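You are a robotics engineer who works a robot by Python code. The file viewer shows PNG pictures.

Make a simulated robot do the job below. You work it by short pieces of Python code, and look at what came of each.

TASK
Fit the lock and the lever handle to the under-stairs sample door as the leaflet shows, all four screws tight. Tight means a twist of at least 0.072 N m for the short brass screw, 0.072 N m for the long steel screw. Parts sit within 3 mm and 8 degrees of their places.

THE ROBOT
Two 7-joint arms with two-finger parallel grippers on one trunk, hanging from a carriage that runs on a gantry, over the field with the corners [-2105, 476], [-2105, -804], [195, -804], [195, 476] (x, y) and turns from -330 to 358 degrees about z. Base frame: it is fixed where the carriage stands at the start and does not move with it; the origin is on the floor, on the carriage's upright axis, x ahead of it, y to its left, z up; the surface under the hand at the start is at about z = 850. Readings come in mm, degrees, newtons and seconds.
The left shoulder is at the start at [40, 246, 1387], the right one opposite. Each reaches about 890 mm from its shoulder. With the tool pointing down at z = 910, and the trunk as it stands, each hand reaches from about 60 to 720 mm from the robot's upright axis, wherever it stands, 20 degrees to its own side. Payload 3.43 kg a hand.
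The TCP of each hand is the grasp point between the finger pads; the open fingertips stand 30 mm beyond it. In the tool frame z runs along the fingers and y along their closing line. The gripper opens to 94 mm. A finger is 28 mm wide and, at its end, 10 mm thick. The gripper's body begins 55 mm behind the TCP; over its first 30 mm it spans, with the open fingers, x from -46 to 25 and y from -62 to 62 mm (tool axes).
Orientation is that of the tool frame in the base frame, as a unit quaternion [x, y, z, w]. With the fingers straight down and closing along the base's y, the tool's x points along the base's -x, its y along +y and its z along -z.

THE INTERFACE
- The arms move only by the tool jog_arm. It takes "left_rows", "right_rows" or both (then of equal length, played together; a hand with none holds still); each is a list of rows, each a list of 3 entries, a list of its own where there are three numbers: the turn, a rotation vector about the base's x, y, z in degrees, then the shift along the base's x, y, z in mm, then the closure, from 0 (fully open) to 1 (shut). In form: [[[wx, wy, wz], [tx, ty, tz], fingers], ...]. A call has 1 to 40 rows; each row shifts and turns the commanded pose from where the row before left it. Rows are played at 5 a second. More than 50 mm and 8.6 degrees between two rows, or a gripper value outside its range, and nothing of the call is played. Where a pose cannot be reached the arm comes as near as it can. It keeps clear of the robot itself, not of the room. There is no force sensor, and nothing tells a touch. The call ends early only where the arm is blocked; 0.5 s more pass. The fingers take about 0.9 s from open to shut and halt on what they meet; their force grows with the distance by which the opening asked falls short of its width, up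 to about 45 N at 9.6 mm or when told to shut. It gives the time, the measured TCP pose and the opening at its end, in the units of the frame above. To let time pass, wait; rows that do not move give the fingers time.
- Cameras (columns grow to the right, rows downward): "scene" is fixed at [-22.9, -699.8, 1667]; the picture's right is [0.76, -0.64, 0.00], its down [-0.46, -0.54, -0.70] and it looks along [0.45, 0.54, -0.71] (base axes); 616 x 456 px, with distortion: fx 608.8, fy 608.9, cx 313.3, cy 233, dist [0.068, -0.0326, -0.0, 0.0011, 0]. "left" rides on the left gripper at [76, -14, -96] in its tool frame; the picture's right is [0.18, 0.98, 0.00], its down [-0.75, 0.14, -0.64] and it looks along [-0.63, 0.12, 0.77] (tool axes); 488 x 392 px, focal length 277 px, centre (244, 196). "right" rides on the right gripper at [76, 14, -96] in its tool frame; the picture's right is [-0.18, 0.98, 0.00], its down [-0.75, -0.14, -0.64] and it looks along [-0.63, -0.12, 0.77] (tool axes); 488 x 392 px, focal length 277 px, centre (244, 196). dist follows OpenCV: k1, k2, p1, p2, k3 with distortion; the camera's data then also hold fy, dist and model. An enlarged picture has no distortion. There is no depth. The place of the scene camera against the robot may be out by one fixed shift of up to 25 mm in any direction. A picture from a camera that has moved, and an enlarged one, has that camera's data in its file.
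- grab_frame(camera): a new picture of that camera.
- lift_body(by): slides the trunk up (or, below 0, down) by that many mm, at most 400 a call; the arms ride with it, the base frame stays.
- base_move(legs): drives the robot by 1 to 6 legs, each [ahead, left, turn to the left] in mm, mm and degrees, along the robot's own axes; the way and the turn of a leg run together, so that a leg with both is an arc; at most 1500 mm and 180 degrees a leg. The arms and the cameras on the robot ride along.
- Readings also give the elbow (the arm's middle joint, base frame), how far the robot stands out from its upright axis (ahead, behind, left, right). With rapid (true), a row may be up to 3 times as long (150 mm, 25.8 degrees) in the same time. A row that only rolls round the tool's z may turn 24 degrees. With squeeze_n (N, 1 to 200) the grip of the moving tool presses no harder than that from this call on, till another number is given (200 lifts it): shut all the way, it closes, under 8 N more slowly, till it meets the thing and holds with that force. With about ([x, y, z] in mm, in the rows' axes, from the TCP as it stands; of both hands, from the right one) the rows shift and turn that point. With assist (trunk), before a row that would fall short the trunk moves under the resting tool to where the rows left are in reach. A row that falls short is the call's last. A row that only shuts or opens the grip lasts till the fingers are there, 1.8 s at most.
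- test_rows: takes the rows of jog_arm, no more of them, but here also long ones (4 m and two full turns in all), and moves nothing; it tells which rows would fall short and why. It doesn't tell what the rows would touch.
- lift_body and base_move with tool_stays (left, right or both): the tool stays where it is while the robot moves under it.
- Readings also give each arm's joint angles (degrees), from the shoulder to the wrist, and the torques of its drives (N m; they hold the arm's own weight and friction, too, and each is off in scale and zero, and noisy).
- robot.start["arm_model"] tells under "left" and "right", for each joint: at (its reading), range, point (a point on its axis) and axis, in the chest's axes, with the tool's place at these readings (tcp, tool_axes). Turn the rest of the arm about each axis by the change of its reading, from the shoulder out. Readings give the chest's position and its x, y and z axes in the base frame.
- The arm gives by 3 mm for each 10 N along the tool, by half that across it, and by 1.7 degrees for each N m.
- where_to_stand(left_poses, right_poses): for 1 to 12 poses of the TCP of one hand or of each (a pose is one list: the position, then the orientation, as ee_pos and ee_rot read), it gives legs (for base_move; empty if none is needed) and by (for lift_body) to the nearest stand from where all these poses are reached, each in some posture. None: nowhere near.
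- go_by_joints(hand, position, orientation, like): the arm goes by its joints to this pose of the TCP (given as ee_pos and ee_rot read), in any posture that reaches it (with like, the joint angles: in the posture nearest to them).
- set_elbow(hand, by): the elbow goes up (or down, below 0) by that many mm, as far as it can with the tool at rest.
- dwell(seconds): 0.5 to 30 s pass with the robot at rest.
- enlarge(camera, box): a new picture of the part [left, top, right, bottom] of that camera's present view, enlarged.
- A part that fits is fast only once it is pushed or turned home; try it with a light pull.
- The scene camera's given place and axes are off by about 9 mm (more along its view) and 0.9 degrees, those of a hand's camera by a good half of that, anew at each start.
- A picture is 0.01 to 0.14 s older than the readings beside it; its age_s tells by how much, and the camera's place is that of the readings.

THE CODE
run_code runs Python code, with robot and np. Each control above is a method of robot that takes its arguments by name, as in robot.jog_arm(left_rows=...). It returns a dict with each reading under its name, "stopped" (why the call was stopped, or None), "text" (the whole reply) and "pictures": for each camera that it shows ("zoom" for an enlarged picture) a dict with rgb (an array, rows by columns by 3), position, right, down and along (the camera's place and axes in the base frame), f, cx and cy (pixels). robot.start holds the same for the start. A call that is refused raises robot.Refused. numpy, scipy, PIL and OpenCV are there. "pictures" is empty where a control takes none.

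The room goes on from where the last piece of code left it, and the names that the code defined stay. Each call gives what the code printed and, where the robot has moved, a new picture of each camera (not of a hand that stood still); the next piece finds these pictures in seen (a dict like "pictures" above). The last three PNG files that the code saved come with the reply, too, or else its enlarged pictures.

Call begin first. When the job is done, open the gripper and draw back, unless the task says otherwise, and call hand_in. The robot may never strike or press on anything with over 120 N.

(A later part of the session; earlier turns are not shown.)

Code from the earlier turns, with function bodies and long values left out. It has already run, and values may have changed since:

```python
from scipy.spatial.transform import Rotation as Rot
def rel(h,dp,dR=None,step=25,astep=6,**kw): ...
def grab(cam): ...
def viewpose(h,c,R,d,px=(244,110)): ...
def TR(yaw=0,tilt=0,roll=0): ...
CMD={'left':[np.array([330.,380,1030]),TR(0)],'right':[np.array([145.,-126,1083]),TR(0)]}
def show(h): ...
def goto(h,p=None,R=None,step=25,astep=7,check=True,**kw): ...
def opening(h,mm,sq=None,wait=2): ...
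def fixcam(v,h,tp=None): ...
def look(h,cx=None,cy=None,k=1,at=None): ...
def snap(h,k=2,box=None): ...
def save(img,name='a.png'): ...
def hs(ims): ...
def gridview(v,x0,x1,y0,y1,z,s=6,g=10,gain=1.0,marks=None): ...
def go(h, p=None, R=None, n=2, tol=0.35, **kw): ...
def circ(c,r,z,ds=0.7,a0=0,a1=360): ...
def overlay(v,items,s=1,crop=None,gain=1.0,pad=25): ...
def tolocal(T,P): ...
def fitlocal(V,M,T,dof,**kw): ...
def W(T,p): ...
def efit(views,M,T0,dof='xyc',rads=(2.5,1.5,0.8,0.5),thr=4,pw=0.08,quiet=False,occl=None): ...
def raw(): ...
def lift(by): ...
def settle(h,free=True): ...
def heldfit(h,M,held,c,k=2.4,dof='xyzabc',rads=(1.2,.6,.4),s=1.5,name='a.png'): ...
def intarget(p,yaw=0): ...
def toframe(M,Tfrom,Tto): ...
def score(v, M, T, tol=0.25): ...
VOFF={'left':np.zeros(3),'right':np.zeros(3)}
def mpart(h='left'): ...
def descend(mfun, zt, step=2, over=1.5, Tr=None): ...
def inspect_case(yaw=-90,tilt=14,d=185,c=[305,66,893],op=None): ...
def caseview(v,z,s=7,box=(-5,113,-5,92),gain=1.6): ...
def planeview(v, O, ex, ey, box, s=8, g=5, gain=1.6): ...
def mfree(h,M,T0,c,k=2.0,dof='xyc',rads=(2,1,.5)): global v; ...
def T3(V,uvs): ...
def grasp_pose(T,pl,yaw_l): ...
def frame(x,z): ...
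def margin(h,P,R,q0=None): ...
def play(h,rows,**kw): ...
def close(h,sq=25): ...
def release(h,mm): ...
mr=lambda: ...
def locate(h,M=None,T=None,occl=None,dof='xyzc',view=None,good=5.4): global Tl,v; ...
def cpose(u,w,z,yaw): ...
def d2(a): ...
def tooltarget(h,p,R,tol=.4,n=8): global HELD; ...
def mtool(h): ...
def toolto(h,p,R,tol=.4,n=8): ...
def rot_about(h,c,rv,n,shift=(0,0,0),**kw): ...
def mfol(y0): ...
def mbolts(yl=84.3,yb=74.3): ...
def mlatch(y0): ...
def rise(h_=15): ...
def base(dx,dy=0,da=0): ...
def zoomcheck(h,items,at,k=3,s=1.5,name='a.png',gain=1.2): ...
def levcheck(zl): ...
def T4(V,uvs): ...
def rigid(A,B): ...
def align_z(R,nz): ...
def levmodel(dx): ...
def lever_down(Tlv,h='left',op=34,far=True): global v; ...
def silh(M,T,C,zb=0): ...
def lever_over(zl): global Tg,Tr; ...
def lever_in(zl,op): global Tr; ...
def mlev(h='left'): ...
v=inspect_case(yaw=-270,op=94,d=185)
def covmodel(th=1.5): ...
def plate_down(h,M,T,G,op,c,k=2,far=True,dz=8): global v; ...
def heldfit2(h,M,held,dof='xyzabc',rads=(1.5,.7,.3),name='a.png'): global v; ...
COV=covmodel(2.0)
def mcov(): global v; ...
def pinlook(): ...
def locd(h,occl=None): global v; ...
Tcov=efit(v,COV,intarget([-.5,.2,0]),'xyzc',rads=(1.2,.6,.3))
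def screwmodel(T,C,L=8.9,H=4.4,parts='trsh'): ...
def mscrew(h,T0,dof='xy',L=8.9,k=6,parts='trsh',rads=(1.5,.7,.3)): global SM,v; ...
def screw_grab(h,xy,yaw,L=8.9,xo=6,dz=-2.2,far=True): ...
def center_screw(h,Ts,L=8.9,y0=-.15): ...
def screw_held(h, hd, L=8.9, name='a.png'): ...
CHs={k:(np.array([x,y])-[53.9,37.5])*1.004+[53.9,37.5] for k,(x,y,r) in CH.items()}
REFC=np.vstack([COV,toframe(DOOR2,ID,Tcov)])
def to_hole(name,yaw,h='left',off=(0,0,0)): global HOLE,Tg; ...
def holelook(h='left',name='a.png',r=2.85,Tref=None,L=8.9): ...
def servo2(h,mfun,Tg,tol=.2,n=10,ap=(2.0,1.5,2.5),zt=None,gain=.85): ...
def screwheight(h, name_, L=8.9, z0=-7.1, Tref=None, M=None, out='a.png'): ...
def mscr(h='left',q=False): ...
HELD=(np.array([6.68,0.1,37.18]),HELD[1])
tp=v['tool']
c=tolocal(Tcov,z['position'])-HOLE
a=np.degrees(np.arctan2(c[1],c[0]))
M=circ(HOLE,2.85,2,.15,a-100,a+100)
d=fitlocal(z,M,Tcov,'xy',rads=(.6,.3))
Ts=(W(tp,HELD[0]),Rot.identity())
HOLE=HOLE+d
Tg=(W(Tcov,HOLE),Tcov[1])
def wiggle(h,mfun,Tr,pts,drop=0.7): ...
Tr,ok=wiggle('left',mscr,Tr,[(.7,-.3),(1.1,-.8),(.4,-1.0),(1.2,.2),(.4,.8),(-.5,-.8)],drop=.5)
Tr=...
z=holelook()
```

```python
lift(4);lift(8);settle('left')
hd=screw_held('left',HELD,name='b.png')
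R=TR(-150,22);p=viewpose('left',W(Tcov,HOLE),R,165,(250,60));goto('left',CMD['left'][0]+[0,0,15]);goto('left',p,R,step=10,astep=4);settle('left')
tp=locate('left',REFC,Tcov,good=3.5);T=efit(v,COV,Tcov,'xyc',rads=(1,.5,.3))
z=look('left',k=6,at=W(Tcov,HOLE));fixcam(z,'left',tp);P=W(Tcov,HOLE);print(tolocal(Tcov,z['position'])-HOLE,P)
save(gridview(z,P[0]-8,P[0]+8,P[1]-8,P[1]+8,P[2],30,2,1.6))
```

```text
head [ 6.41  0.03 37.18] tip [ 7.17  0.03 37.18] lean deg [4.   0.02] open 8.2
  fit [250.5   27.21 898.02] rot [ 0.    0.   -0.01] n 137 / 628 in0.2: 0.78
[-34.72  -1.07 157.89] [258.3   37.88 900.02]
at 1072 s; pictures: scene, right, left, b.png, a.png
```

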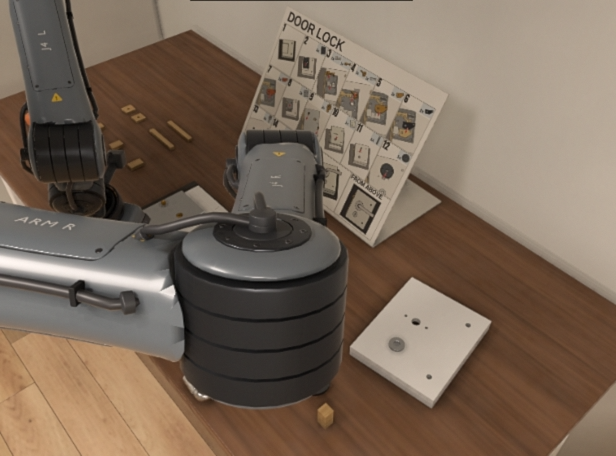

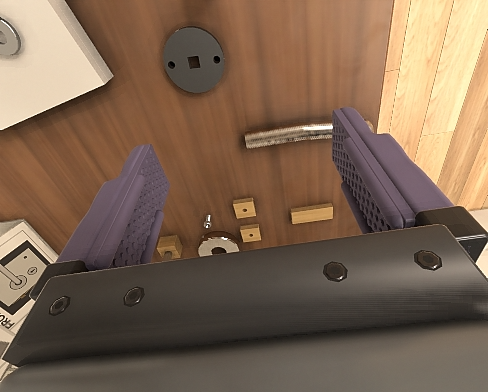

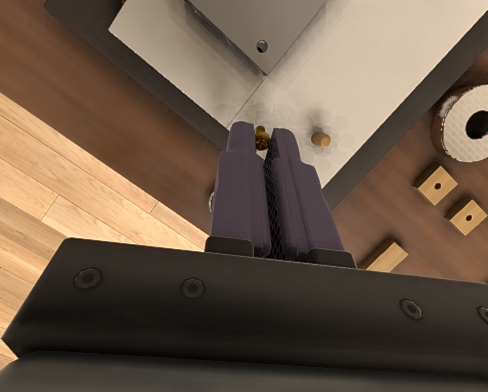

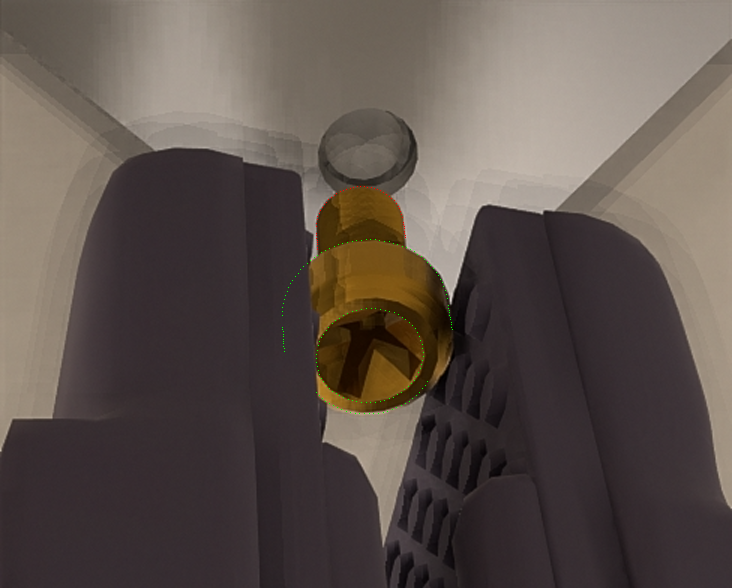

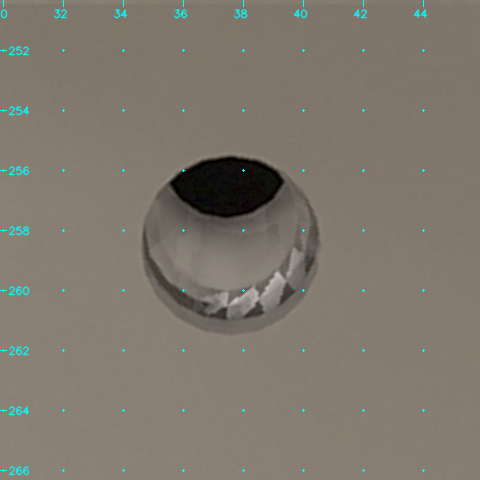

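```python
HELD=(np.array([7.17,0.03,37.15]),HELD[1])
HOLE=np.append(tolocal(Tcov,[258.5,37.6,900])[:2],2.0);BORE=np.append(tolocal(Tcov,[257.9,37.15,900])[:2],2.0);print(HOLE,BORE)
Tg=(W(Tcov,HOLE+0.3*(BORE-HOLE)),Tcov[1]);R=TR(-150,-4);p=Tg[0]-R.apply(HELD[0])
goto('left',p+[0,0,25],R,step=10,astep=4);go('left',p+[0,0,3.5],R,step=8);settle('left')
Tr=servo2('left',mscr,Tg,zt=1.6,n=16,gain=.5,tol=.22)
z=holelook(r=2.93)
```

```text
[ 8.   10.22  2.  ] [7.4  9.76 2.  ]
tip [-0.55 -1.41  1.55] sc 6.5 | tip [ 0.69 -0.98  1.95] sc 6.6 | tip [-0.03 -0.04  2.36] sc 6.5 |
at 1080 s; pictures: scene, left, a.png
```

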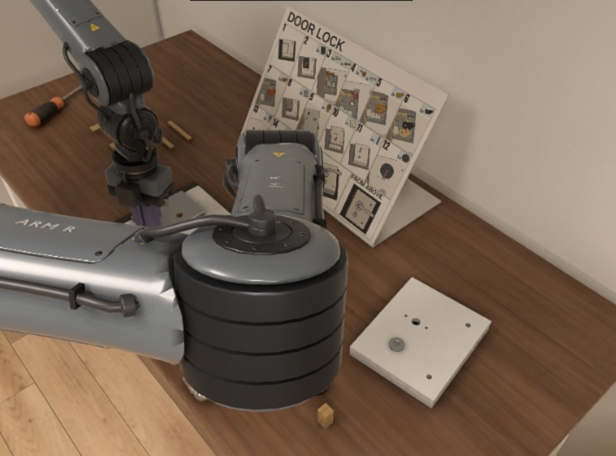

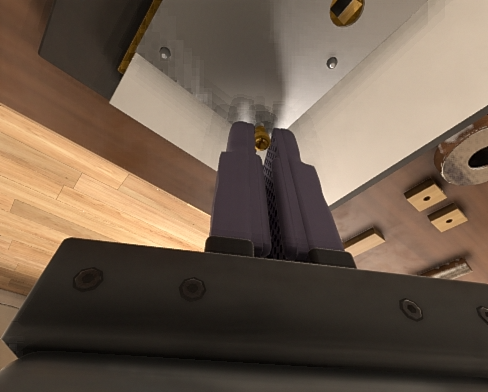

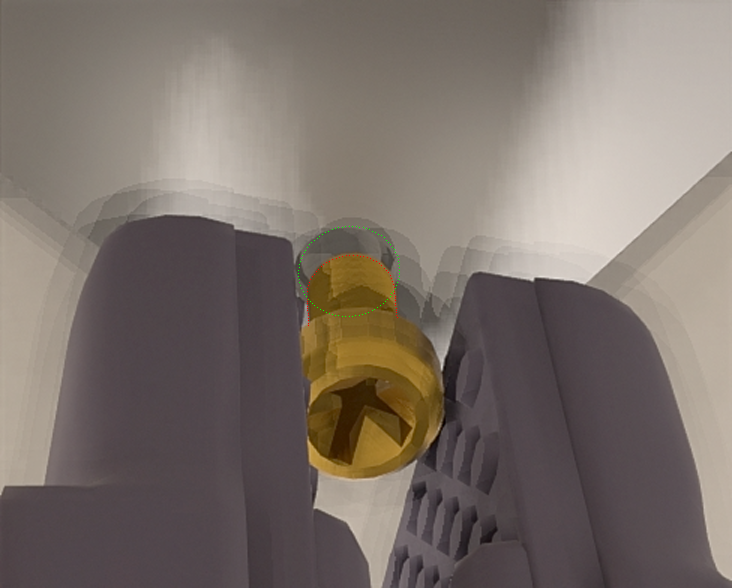

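```python
lift(-2);Tr=mscr();lift(-(Tr[0][2]-Tg[0][2]+1.1));Tr=mscr()
Tb_=W(Tcov,BORE)
if Tr[0][2]-Tg[0][2]<-.5:
    for i in range(8):
        d=(Tb_-Tr[0])[:2]
        if np.abs(d).max()<.25: break
        rel('left',[*np.clip(d*.6,-.35,.35),0],free=False);settle('left',False);Tr=mscr()
    Tr=descend(mscr,Tg[0][2]-7,step=.8,Tr=Tr)
z=holelook(r=2.93)
```

```text
tip [ 0.18 -0.06  0.34] sc 6.6 | tip [-0.1   0.05 -0.91] sc 6.6 | tip [ 0.1  -0.09 -0.65] sc 6.6 | tip [-0.56 -0.91 -0.67] sc 6.6 | tip [-0.55 -0.86 -0.69] sc 6.6 | tip [ 0.1  -0.01 -1.77] sc 6.5 | tip [ 0.1  -0.06 -1.74] sc 6.5 | tip [-1.36 -0.22 -1.73] sc 6.5 | tip [-1.29 -0.17 -1.78] sc 6.4 | tip [-0.45 -0.85 -0.75] sc 6.6 | tip [-0.31 -0.9  -2.42] sc 6.4 | tip [-0.34 -0.88 -2.46] sc 6.5 | tip [-0.25 -0.96 -2.47] sc 6.6 | tip [-0.16 -1.07 -2.62] sc 6.5 | stopped, lag 1.8 above target 4.38
at 1089 s; pictures: scene, right, left, a.png
```

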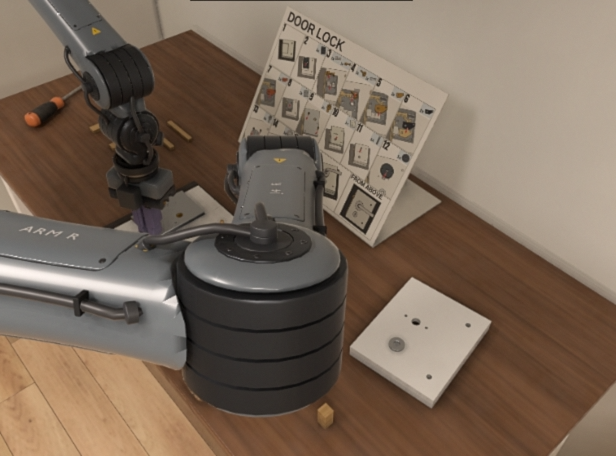

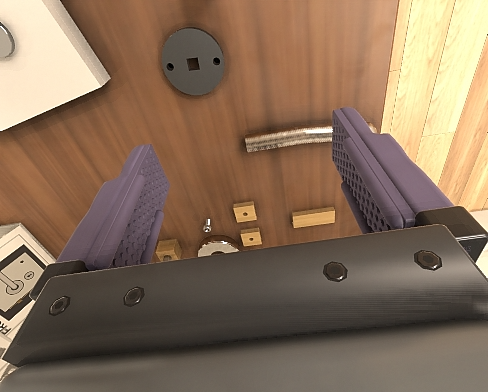

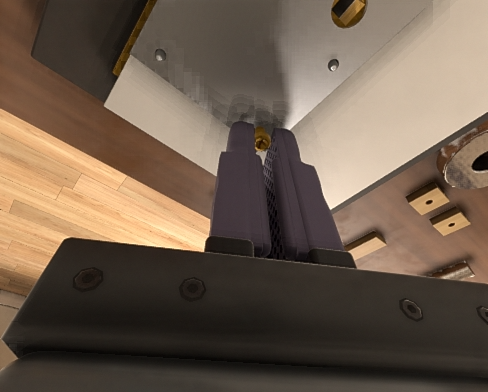

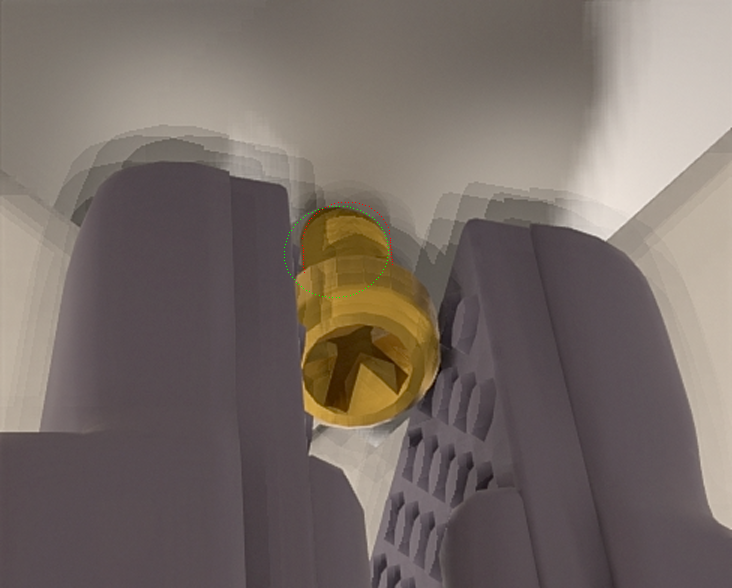

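```python
lift(4);lift(8);settle('left')
hd=screw_held('left',HELD,name='b.png')
def borelook(yaw,tilt,d=160,px=(250,70)):
    R=TR(yaw,tilt);p=viewpose('left',W(Tcov,HOLE),R,d,px);goto('left',p,R,step=10,astep=4);settle('left')
    tp=locate('left',REFC,Tcov,good=3.5)
    z=look('left',k=6,at=W(Tcov,HOLE));fixcam(z,'left',tp);P=W(Tcov,HOLE);print(z['position']-P,P)
    return gridview(z,P[0]-5,P[0]+5,P[1]-5,P[1]+5,P[2]-2,45,1,1.6)
goto('left',CMD['left'][0]+[0,0,15])
a=borelook(-150,15);b=borelook(-150,0);save(hs([a,b]))
```

```text
head [ 6.32  0.05 37.21] tip [ 7.09 -0.09 37.16] lean deg [ 4.   -0.75] open 8.2
[-11.72  13.21 156.22] [258.5   37.6  900.02]
[ 20.44  32.44 149.33] [258.5   37.6  900.02]
at 1094 s; pictures: scene, right, left, b.png, a.png
```

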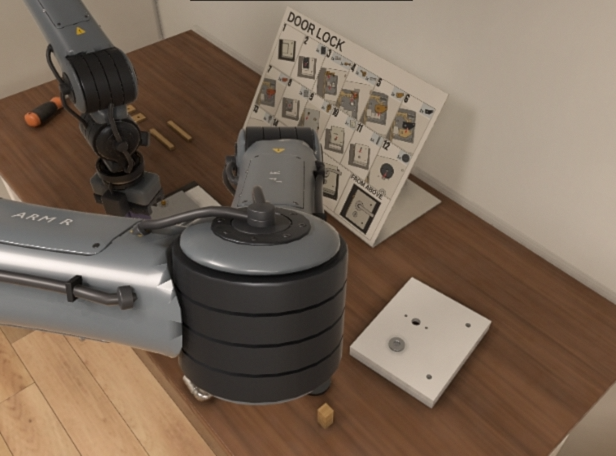

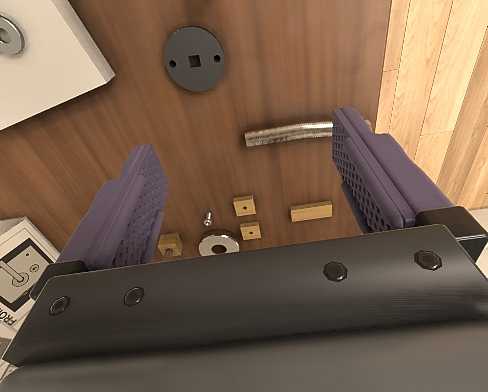

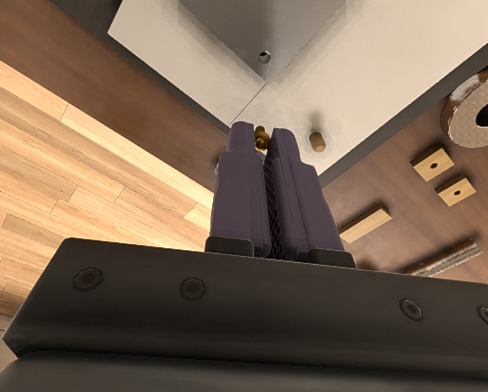

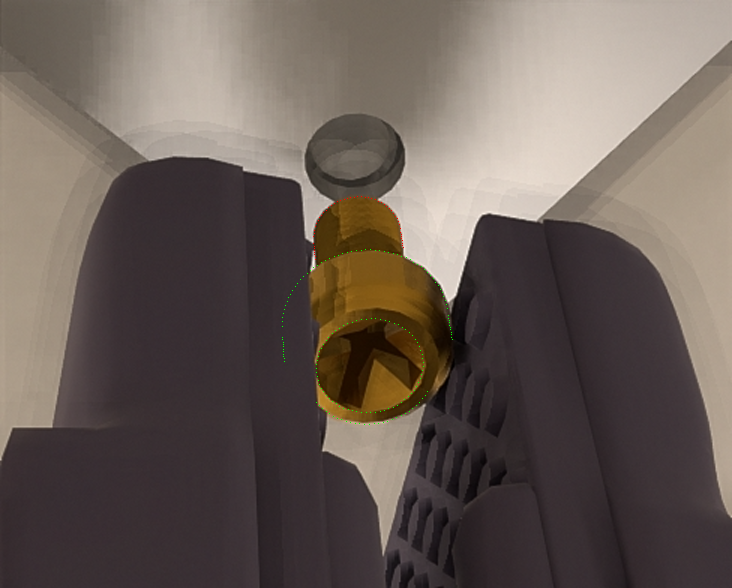

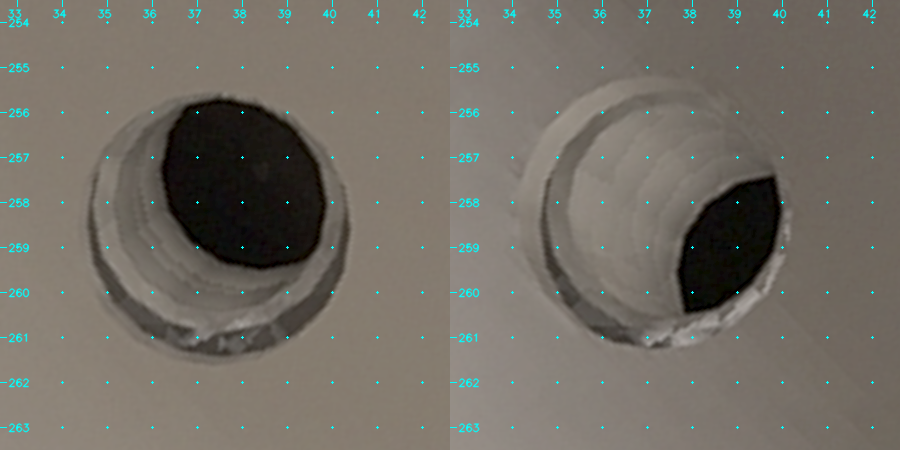

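```python
import inspect
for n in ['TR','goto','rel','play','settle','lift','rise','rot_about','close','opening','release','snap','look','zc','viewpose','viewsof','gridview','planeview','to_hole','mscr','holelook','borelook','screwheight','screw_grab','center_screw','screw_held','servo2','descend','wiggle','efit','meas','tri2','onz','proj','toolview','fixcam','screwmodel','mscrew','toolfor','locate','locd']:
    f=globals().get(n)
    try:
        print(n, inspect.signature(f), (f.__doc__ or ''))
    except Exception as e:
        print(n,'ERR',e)
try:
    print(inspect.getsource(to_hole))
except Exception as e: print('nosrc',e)
print(HOLE,BORE,CHs,HELD)
show()
```

```text
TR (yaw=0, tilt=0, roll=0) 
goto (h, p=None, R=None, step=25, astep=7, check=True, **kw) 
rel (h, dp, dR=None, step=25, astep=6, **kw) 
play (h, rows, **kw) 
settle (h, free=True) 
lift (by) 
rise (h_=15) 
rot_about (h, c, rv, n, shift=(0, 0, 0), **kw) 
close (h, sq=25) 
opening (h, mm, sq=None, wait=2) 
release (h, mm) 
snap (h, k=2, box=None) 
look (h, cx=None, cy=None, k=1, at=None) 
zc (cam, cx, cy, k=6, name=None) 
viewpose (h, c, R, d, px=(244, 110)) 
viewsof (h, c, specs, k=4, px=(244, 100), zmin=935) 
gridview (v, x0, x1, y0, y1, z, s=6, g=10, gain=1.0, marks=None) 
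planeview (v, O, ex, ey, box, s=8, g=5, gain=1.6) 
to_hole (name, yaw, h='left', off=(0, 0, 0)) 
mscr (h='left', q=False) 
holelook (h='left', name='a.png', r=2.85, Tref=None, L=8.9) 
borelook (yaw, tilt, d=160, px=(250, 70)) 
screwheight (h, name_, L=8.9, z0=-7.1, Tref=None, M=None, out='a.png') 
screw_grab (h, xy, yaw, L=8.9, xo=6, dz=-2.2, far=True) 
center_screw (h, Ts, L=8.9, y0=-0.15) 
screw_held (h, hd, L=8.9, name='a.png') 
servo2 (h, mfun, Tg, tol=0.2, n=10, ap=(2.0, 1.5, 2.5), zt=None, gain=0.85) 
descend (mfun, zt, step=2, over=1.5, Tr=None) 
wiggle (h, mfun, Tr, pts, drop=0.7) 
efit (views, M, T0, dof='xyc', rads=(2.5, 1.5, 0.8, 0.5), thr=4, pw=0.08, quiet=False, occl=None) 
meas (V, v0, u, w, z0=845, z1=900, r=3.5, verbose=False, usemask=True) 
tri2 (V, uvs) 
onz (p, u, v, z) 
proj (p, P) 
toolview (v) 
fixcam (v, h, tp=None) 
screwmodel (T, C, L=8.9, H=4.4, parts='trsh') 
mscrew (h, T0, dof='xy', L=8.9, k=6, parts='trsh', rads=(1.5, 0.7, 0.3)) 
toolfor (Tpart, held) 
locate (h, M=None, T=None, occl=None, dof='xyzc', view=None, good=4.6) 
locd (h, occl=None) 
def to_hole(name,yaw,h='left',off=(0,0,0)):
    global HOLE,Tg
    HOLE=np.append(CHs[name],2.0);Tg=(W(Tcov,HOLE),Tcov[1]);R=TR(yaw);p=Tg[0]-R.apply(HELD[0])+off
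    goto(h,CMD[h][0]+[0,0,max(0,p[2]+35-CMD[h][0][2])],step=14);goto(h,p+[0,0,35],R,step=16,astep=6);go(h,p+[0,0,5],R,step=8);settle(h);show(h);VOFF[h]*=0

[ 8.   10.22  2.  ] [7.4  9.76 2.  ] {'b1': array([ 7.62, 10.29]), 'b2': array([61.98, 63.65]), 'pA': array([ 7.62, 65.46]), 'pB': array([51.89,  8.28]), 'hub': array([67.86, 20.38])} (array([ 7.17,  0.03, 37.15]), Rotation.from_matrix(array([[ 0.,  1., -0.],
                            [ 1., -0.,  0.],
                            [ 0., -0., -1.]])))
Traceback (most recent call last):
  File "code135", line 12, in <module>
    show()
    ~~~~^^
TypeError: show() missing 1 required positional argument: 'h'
at 1094 s; pictures: none, as the robot has not moved
```

```python
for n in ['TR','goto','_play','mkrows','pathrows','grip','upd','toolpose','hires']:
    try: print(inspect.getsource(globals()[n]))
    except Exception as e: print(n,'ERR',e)
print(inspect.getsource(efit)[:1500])
show('left');show('right')
save(hs([grab('scene')['rgb'],grab('left')['rgb']]),'a.png')
```

```text
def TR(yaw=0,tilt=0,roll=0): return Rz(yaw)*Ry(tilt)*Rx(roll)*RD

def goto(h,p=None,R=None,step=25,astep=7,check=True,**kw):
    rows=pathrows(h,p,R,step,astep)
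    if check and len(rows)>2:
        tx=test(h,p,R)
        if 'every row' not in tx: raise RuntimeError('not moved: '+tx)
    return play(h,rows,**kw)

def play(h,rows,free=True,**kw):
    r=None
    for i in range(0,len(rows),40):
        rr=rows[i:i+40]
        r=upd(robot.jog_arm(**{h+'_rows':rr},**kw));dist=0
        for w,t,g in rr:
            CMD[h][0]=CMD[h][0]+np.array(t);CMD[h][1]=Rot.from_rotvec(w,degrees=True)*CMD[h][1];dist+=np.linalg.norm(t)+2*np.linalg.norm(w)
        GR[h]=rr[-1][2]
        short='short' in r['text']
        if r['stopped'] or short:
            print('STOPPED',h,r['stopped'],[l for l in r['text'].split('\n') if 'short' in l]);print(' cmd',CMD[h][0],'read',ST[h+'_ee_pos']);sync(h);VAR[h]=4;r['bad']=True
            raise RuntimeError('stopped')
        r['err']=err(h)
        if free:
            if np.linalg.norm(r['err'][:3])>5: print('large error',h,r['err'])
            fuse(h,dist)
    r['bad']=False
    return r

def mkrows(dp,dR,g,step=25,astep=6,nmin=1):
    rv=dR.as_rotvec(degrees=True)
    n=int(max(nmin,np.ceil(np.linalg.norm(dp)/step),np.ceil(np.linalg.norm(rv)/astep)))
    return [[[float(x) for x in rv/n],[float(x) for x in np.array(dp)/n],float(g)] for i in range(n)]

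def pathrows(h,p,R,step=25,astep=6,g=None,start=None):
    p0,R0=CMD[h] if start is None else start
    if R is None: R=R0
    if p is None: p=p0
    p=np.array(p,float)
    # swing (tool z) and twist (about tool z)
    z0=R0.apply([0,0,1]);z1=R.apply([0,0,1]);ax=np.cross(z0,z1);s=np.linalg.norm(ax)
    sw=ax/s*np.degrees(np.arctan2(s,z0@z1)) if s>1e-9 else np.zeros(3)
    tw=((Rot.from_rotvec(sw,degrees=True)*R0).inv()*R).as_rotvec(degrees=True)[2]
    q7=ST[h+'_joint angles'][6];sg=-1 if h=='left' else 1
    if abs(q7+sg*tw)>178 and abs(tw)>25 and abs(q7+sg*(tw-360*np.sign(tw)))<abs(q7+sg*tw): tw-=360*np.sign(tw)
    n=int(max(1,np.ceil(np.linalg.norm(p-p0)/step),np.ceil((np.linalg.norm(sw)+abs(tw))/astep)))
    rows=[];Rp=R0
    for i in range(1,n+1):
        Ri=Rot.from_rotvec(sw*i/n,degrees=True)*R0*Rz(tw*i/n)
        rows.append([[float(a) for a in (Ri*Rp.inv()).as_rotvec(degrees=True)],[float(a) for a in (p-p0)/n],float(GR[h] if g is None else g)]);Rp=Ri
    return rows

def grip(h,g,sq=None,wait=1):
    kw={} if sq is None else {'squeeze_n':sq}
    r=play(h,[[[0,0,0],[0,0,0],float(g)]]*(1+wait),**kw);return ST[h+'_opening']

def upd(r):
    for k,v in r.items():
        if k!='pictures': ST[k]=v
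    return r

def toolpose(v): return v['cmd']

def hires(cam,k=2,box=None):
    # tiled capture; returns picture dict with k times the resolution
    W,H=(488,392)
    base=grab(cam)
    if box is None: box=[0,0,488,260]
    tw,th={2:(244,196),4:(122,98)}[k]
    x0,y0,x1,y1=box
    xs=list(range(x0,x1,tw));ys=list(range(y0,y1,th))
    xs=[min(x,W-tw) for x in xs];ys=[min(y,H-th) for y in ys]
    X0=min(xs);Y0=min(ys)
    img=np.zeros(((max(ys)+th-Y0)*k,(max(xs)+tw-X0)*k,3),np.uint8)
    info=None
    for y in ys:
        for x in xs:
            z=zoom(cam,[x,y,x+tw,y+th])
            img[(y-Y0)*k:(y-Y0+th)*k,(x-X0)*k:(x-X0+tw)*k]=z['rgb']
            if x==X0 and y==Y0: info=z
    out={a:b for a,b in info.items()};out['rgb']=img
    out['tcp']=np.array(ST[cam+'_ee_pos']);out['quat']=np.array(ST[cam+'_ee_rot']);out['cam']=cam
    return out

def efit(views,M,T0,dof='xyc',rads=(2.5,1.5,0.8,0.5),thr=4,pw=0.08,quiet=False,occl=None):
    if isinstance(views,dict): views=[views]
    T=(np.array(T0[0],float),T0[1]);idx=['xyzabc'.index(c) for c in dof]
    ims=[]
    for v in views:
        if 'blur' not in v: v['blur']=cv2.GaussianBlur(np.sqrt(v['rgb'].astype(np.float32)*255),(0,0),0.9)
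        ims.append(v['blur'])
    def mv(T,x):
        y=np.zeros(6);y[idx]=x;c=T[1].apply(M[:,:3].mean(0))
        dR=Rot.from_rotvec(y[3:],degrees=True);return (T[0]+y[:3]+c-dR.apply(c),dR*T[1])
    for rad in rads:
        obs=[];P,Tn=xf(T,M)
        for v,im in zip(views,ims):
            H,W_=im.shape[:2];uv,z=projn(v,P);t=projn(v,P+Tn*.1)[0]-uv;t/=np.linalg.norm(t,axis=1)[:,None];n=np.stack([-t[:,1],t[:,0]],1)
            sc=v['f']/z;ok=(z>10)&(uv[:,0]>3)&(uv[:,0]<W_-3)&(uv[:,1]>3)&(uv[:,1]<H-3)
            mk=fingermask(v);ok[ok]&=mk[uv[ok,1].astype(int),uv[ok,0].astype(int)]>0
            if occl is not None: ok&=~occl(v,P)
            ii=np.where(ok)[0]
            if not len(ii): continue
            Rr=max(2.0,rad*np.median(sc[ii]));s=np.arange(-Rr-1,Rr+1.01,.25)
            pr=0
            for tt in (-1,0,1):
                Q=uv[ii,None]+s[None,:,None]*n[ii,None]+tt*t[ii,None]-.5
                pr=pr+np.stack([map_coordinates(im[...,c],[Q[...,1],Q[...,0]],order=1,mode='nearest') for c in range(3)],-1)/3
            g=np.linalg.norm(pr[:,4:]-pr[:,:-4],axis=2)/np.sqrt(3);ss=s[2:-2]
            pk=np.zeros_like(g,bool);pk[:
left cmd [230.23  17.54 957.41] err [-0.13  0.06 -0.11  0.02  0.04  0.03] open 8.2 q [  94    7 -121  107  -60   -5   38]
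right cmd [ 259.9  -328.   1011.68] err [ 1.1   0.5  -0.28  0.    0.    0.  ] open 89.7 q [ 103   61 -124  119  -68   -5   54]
at 1094 s; pictures: a.png
```

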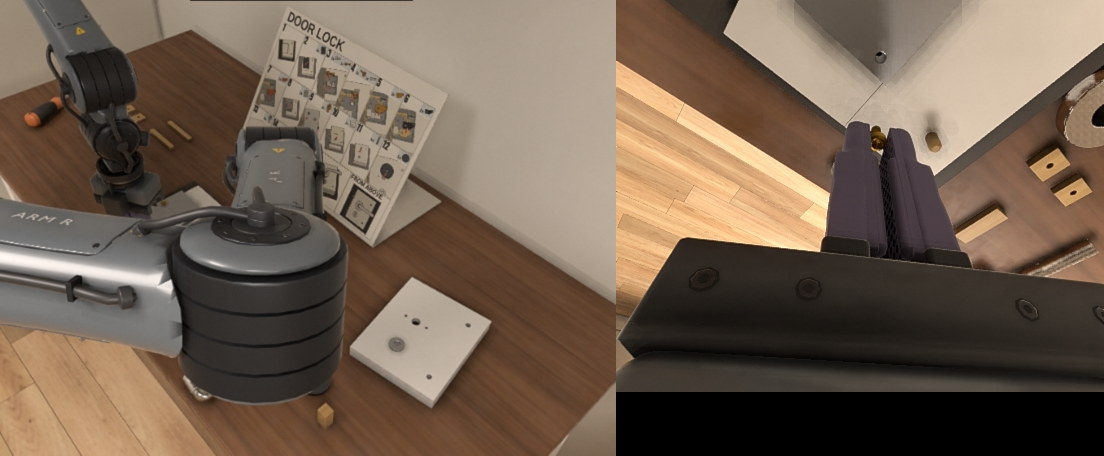

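```python
BORE=np.append(tolocal(Tcov,np.array([258.05,37.55,900.]))[:2],2.0);CHOLE=np.append(tolocal(Tcov,np.array([258.5,37.5,900.]))[:2],2.0);print(BORE,CHOLE)
HOLE=BORE*0.6+CHOLE*0.4;Tg=(W(Tcov,HOLE),Tcov[1]);R=TR(-150,-4);p=Tg[0]-R.apply(HELD[0])
goto('left',p+[0,0,20],R,step=10,astep=4);go('left',p+[0,0,4],R,step=6);settle('left');VOFF['left']*=0
HELD=screw_held('left',HELD,name='b.png')
Tr=mscr();z=holelook()
```

```text
[ 7.55 10.16  2.  ] [ 8.   10.12  2.  ]
head [ 6.33  0.06 37.21] tip [ 7.13 -0.07 37.15] lean deg [ 4.21 -0.66] open 8.2
tip [-0.47 -1.18  3.13] sc 6.5 |
at 1098 s; pictures: scene, left, b.png, a.png
```

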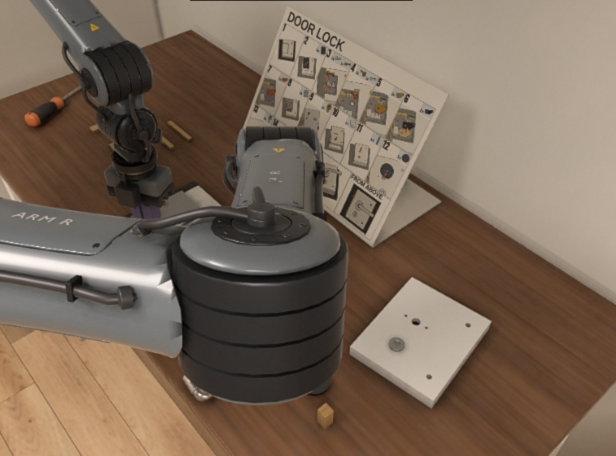

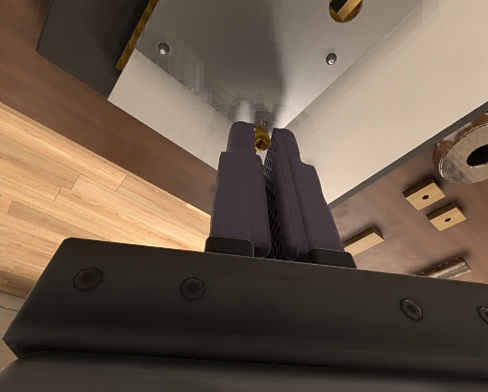

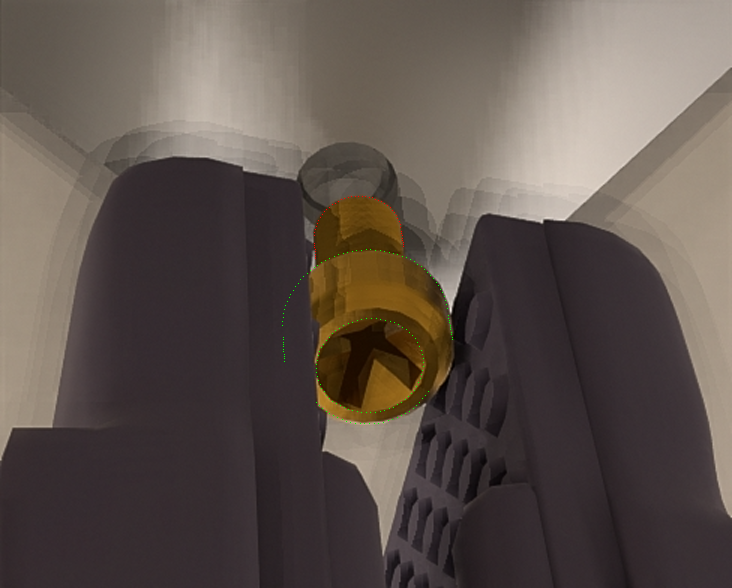

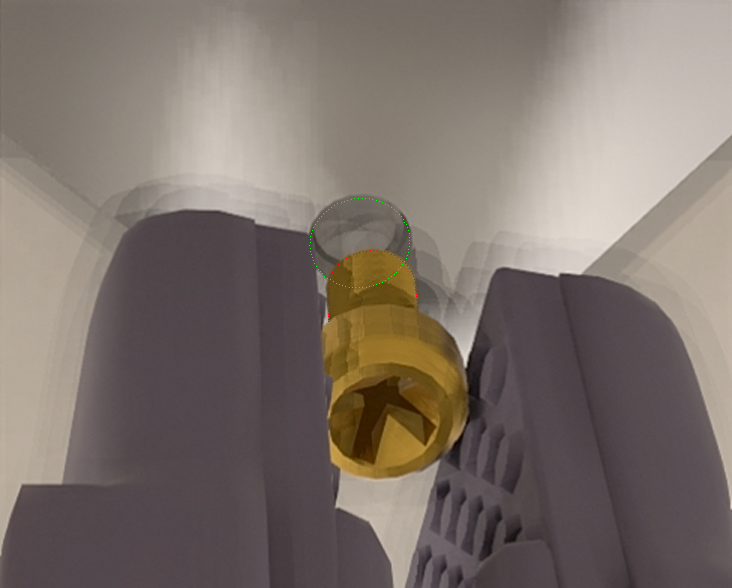

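```python
Tr=servo2('left',mscr,Tg,tol=.17,n=10,zt=1.5);print()
Tr=descend(mscr,W(Tcov,HOLE)[2]-7,step=1.5,Tr=Tr)
z=holelook()
```

```text
tip [-0.46 -1.18  3.15] sc 6.5 | tip [ 0.52 -0.14  0.96] sc 6.5 | tip [-1.24 -0.49  1.01] sc 6.5 | tip [0.92 0.15 1.52] sc 6.5 | tip [ 0.62 -0.26  1.47] sc 6.4 | tip [-0.77 -0.57  1.34] sc 6.4 | tip [0.23 0.22 2.43] sc 6.4 | tip [-0.09  0.12  1.16] sc 6.4 | 
tip [ 0.01  0.31 -1.82] sc 6.4 | tip [ 0.09  0.29 -2.58] sc 6.5 | tip [ 0.19  0.18 -2.67] sc 6.5 | stopped, lag 1.9 above target 4.33
at 1110 s; pictures: scene, right, left, a.png
```

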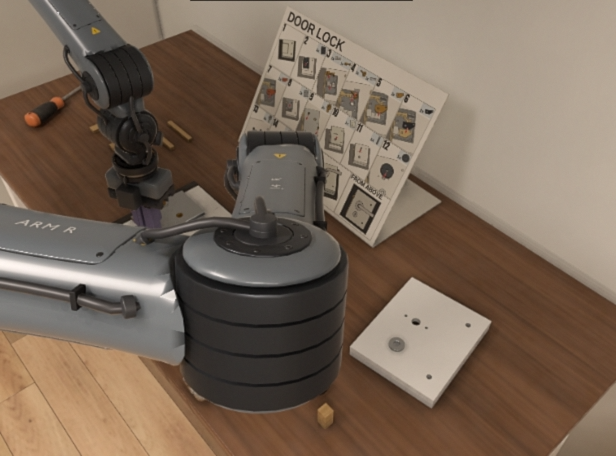

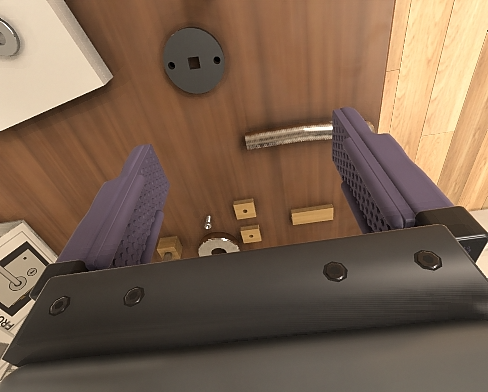

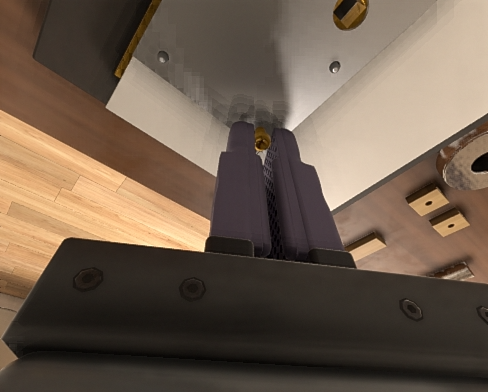

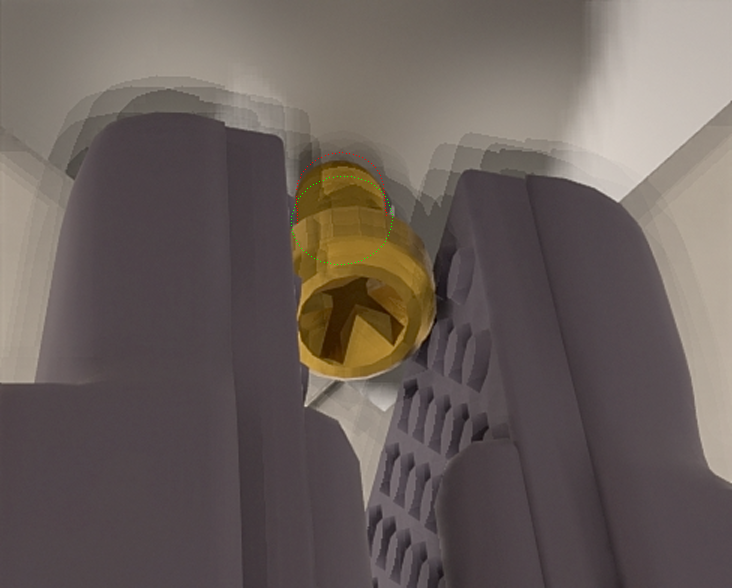

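```python
lift(0.7) if False else None
Tr=mscr();print()
h_=screw_held('left',HELD,name=None)
c=W(CMD['left'],HELD[0]);z0=Tr[0][2]
for rv,sh in [(12,(-.3,0,0)),(-24,(-.3,0,0)),(24,(0,-.3,0)),(-12,(0,0,0))]:
    c=W(CMD['left'],HELD[0]);rot_about('left',c,[0,0,rv],3,shift=sh,free=False);settle('left',False);Tr=mscr();print()
    if z0-Tr[0][2]>.8: print('dropped');break
h_=screw_held('left',HELD,name='b.png')
```

```text
tip [ 0.19  0.19 -2.67] sc 6.5 | 
head [ 6.3   0.12 37.21] tip [ 6.23  0.21 37.22] lean deg [-0.38  0.47] open 8.2
tip [ 0.01 -0.8  -2.84] sc 6.0 | 
tip [-1.14 -0.25 -4.93] sc 6.3 | 
dropped
head [ 6.16  0.07 37.22] tip [ 5.98  0.6  37.23] lean deg [-0.94  2.81] open 8.2
at 1113 s; pictures: scene, left, b.png
```

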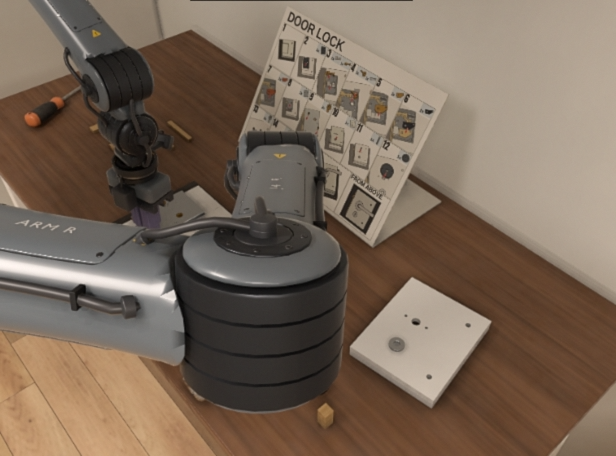

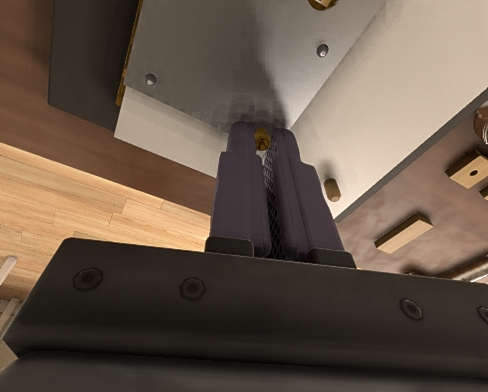

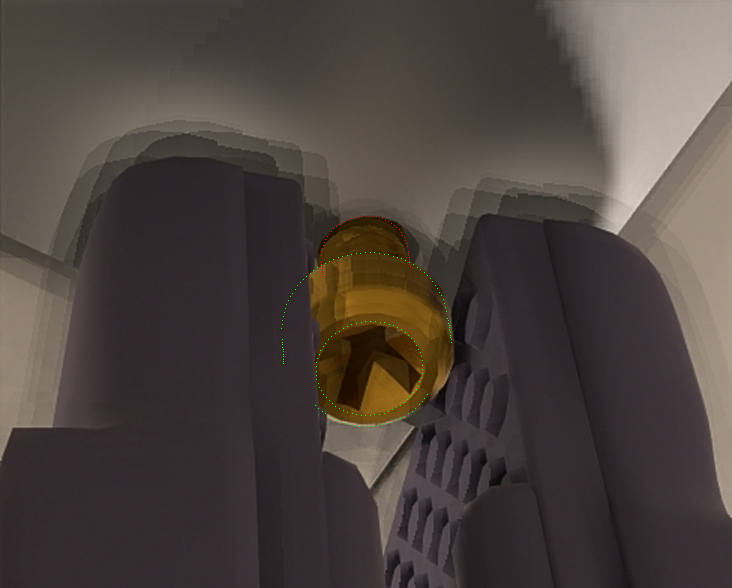

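```python
rel('left',[.5,.1,0],free=False);settle('left',False);Tr=mscr();print()
lift(-1.6);Tr=mscr();print()
close('left',3);release('left',17);Tr=mscr();rise(15);settle('left')
HOLE=BORE.copy();T2,z=screwheight('left','b1')
```

```text
tip [-1.33 -0.02 -5.02] sc 6.2 | 
tip [-0.98  0.49 -6.24] sc 5.9 | 
closed left 8.3
tip [-1.01  0.56 -6.32] sc 5.6 | gap under head 2.43 side [ 0.09 -0.1 ]
at 1120 s; pictures: scene, right, left, a.png
```

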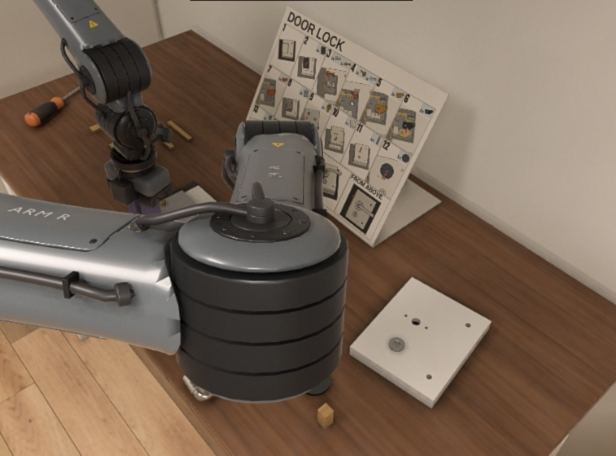

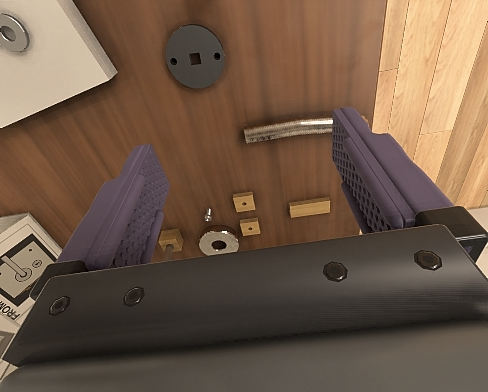

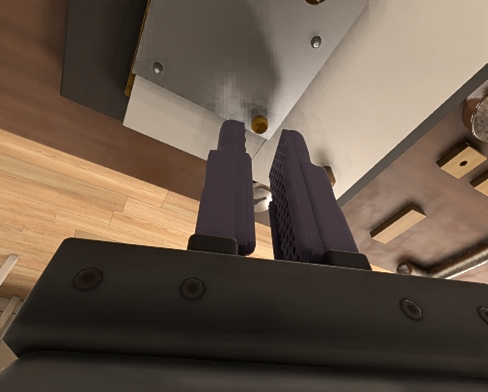

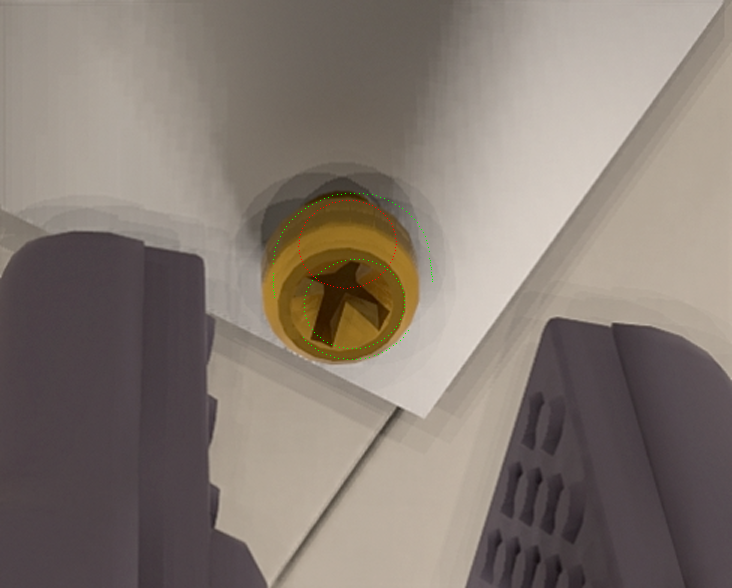

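```python
def screwviews(h,c,specs,M=None,T=None,px=(250,80)):
    M=REFC if M is None else M;T=Tcov if T is None else T;out=[]
    for yaw,tilt,d in specs:
        R=TR(yaw,tilt);p=viewpose(h,c,R,d,px)
        try: goto(h,p,R,step=16)
        except RuntimeError as e: print(yaw,tilt,e);continue
        settle(h);tp=locate(h,M,T,good=4.5);z=look(h,k=6,at=c);fixcam(z,h,tp);out.append(z);print(yaw,'sc %.1f'%v['score'],VOFF[h],p[2])
    return out
def fitscrew(V,P,L=8.9,parts='trh'):
    # multi-view fit of a standing screw; P = centre of the head's underside
    T=(np.array(P,float)-[0,0,L],Rot.identity());best=None
    A=[];b=[];ims=[]
    for z in V:
        SMz=screwmodel(T,z['position'],L,parts=parts);bb=None
        for st in [(0,0),(.7,0),(-.7,0),(0,.7),(0,-.7)]:
            Ti=efit(z,SMz,(T[0]+[*st,0],T[1]),'xy',rads=(.8,.5,.3),quiet=True);s=score(z,SMz,Ti)
            if bb is None or s>bb[0]: bb=(s,Ti)
        Ti=bb[1];Q=Ti[0]+[0,0,L+3];d=Q-z['position'];d/=np.linalg.norm(d);N=np.eye(3)-np.outer(d,d);A.append(N);b.append(N@Q)
        ims.append(overlay(z,[(SMz,Ti)],1.5,crop=0,gain=1.3,pad=50))
    X=np.linalg.lstsq(np.vstack(A),np.concatenate(b),rcond=None)[0];print('res',[round(float(np.linalg.norm(N@X-q)),2) for N,q in zip(A,b)])
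    return X-[0,0,3],hs(ims)
lift(15)
Pb1=W(Tcov,BORE)+[0,0,2.0];Pb2=W(Tcov,np.append(CHs['b2'],4.0))
V1=screwviews('left',Pb1+[0,0,3],[(-160,0,185),(-240,0,185),(-100,0,185)])
Pb1,im1=fitscrew(V1,Pb1);print(Pb1,tolocal(Tcov,Pb1));save(im1,'a.png')
```

```text
-160 sc 6.2 [ 0.76 -2.14 -0.68] 985.6211233166941
-240 sc 6.5 [-1.58 -1.94 -1.59] 985.6211233166941
-100 sc 5.8 [-0.07 -1.27 -0.19] 985.621123316694
res [0.09, 0.12, 0.03]
[258.2   38.18 902.88] [ 7.7  10.79  4.86]
at 1130 s; pictures: scene, right, left, a.png
```

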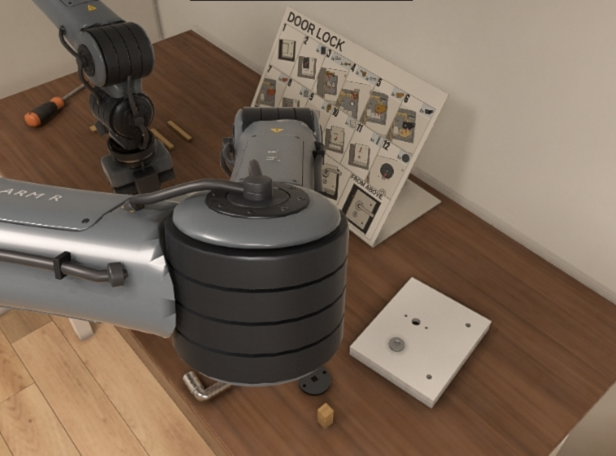

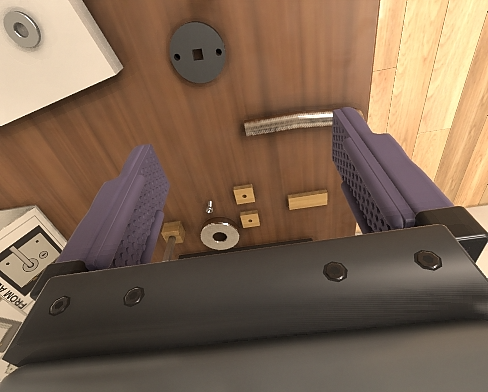

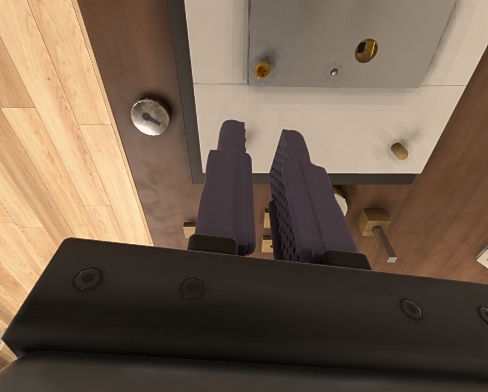

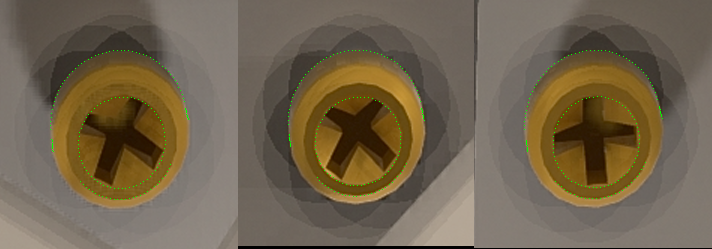

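```python
V2=screwviews('left',Pb2+[0,0,3],[(-100,0,185),(-170,0,185),(-30,0,185)])
Pb2,im2=fitscrew(V2,Pb2);print(Pb2,tolocal(Tcov,Pb2));save(im2,'a.png')
save(np.vstack([hs([gridview(z,P[0]-6,P[0]+6,P[1]-6,P[1]+6,P[2]+4.4,25,2,1.3) for z in V]) for V,P in ((V1,Pb1),(V2,Pb2)) if len(V)==3]),'b.png')
```

```text
-100 sc 5.8 [ 0.32 -1.96 -0.13] 985.621123316694
-170 sc 6.5 [-1.21 -2.57 -0.97] 985.621123316694
-30 sc 6.4 [-1.   -1.54  0.09] 985.621123316694
res [0.55, 0.43, 0.13]
[312.53  90.73 902.75] [61.82 63.56  4.74]
at 1139 s; pictures: scene, left, a.png, b.png
```

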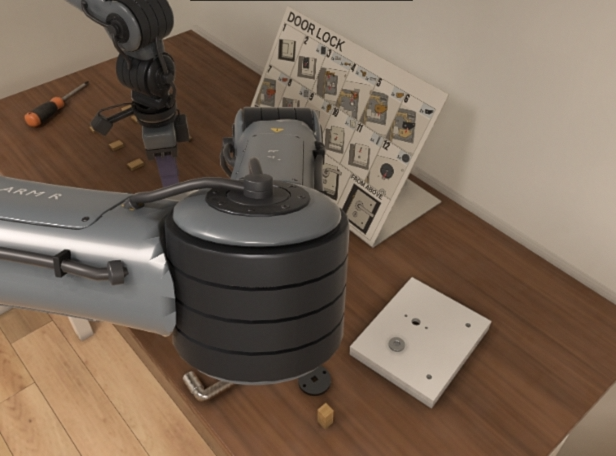

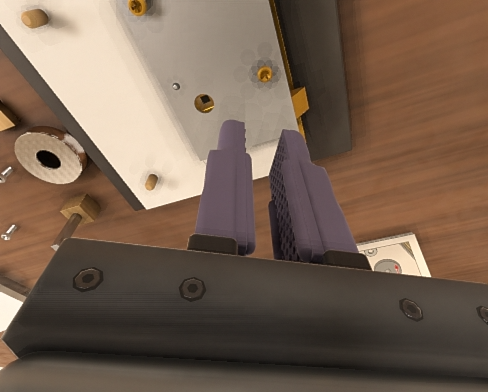

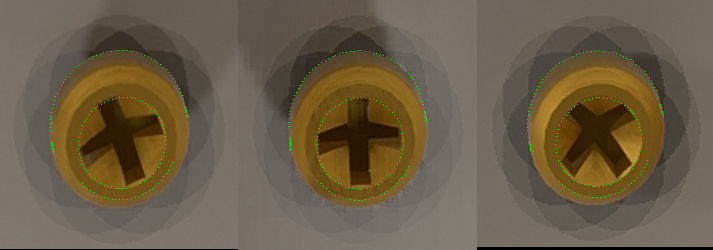

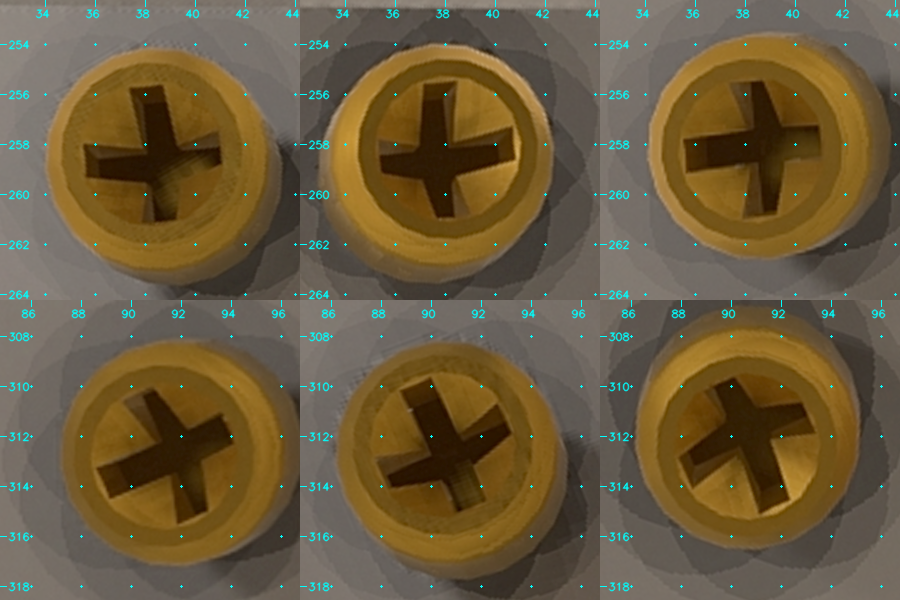

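```python
opening('left',60)
goto('left',[260,200,1060],TR(-100));goto('left',[330,480,1060],TR(-156))
cD=np.array([330,596,865.])
VD=[]
for yaw,d in [(-156,300),(-66,300)]:
    R=TR(yaw,0);p=viewpose('left',cD,R,d,(244,120));print(p)
    goto('left',p,R);settle('left');VD.append(snap('left'))
save(VD[0]['rgb'],'a.png');save(VD[1]['rgb'],'b.png')
```

```text
[ 370.17  623.23 1041.55]
[ 302.77  636.17 1041.55]
at 1152 s; pictures: scene, left, a.png, b.png
```

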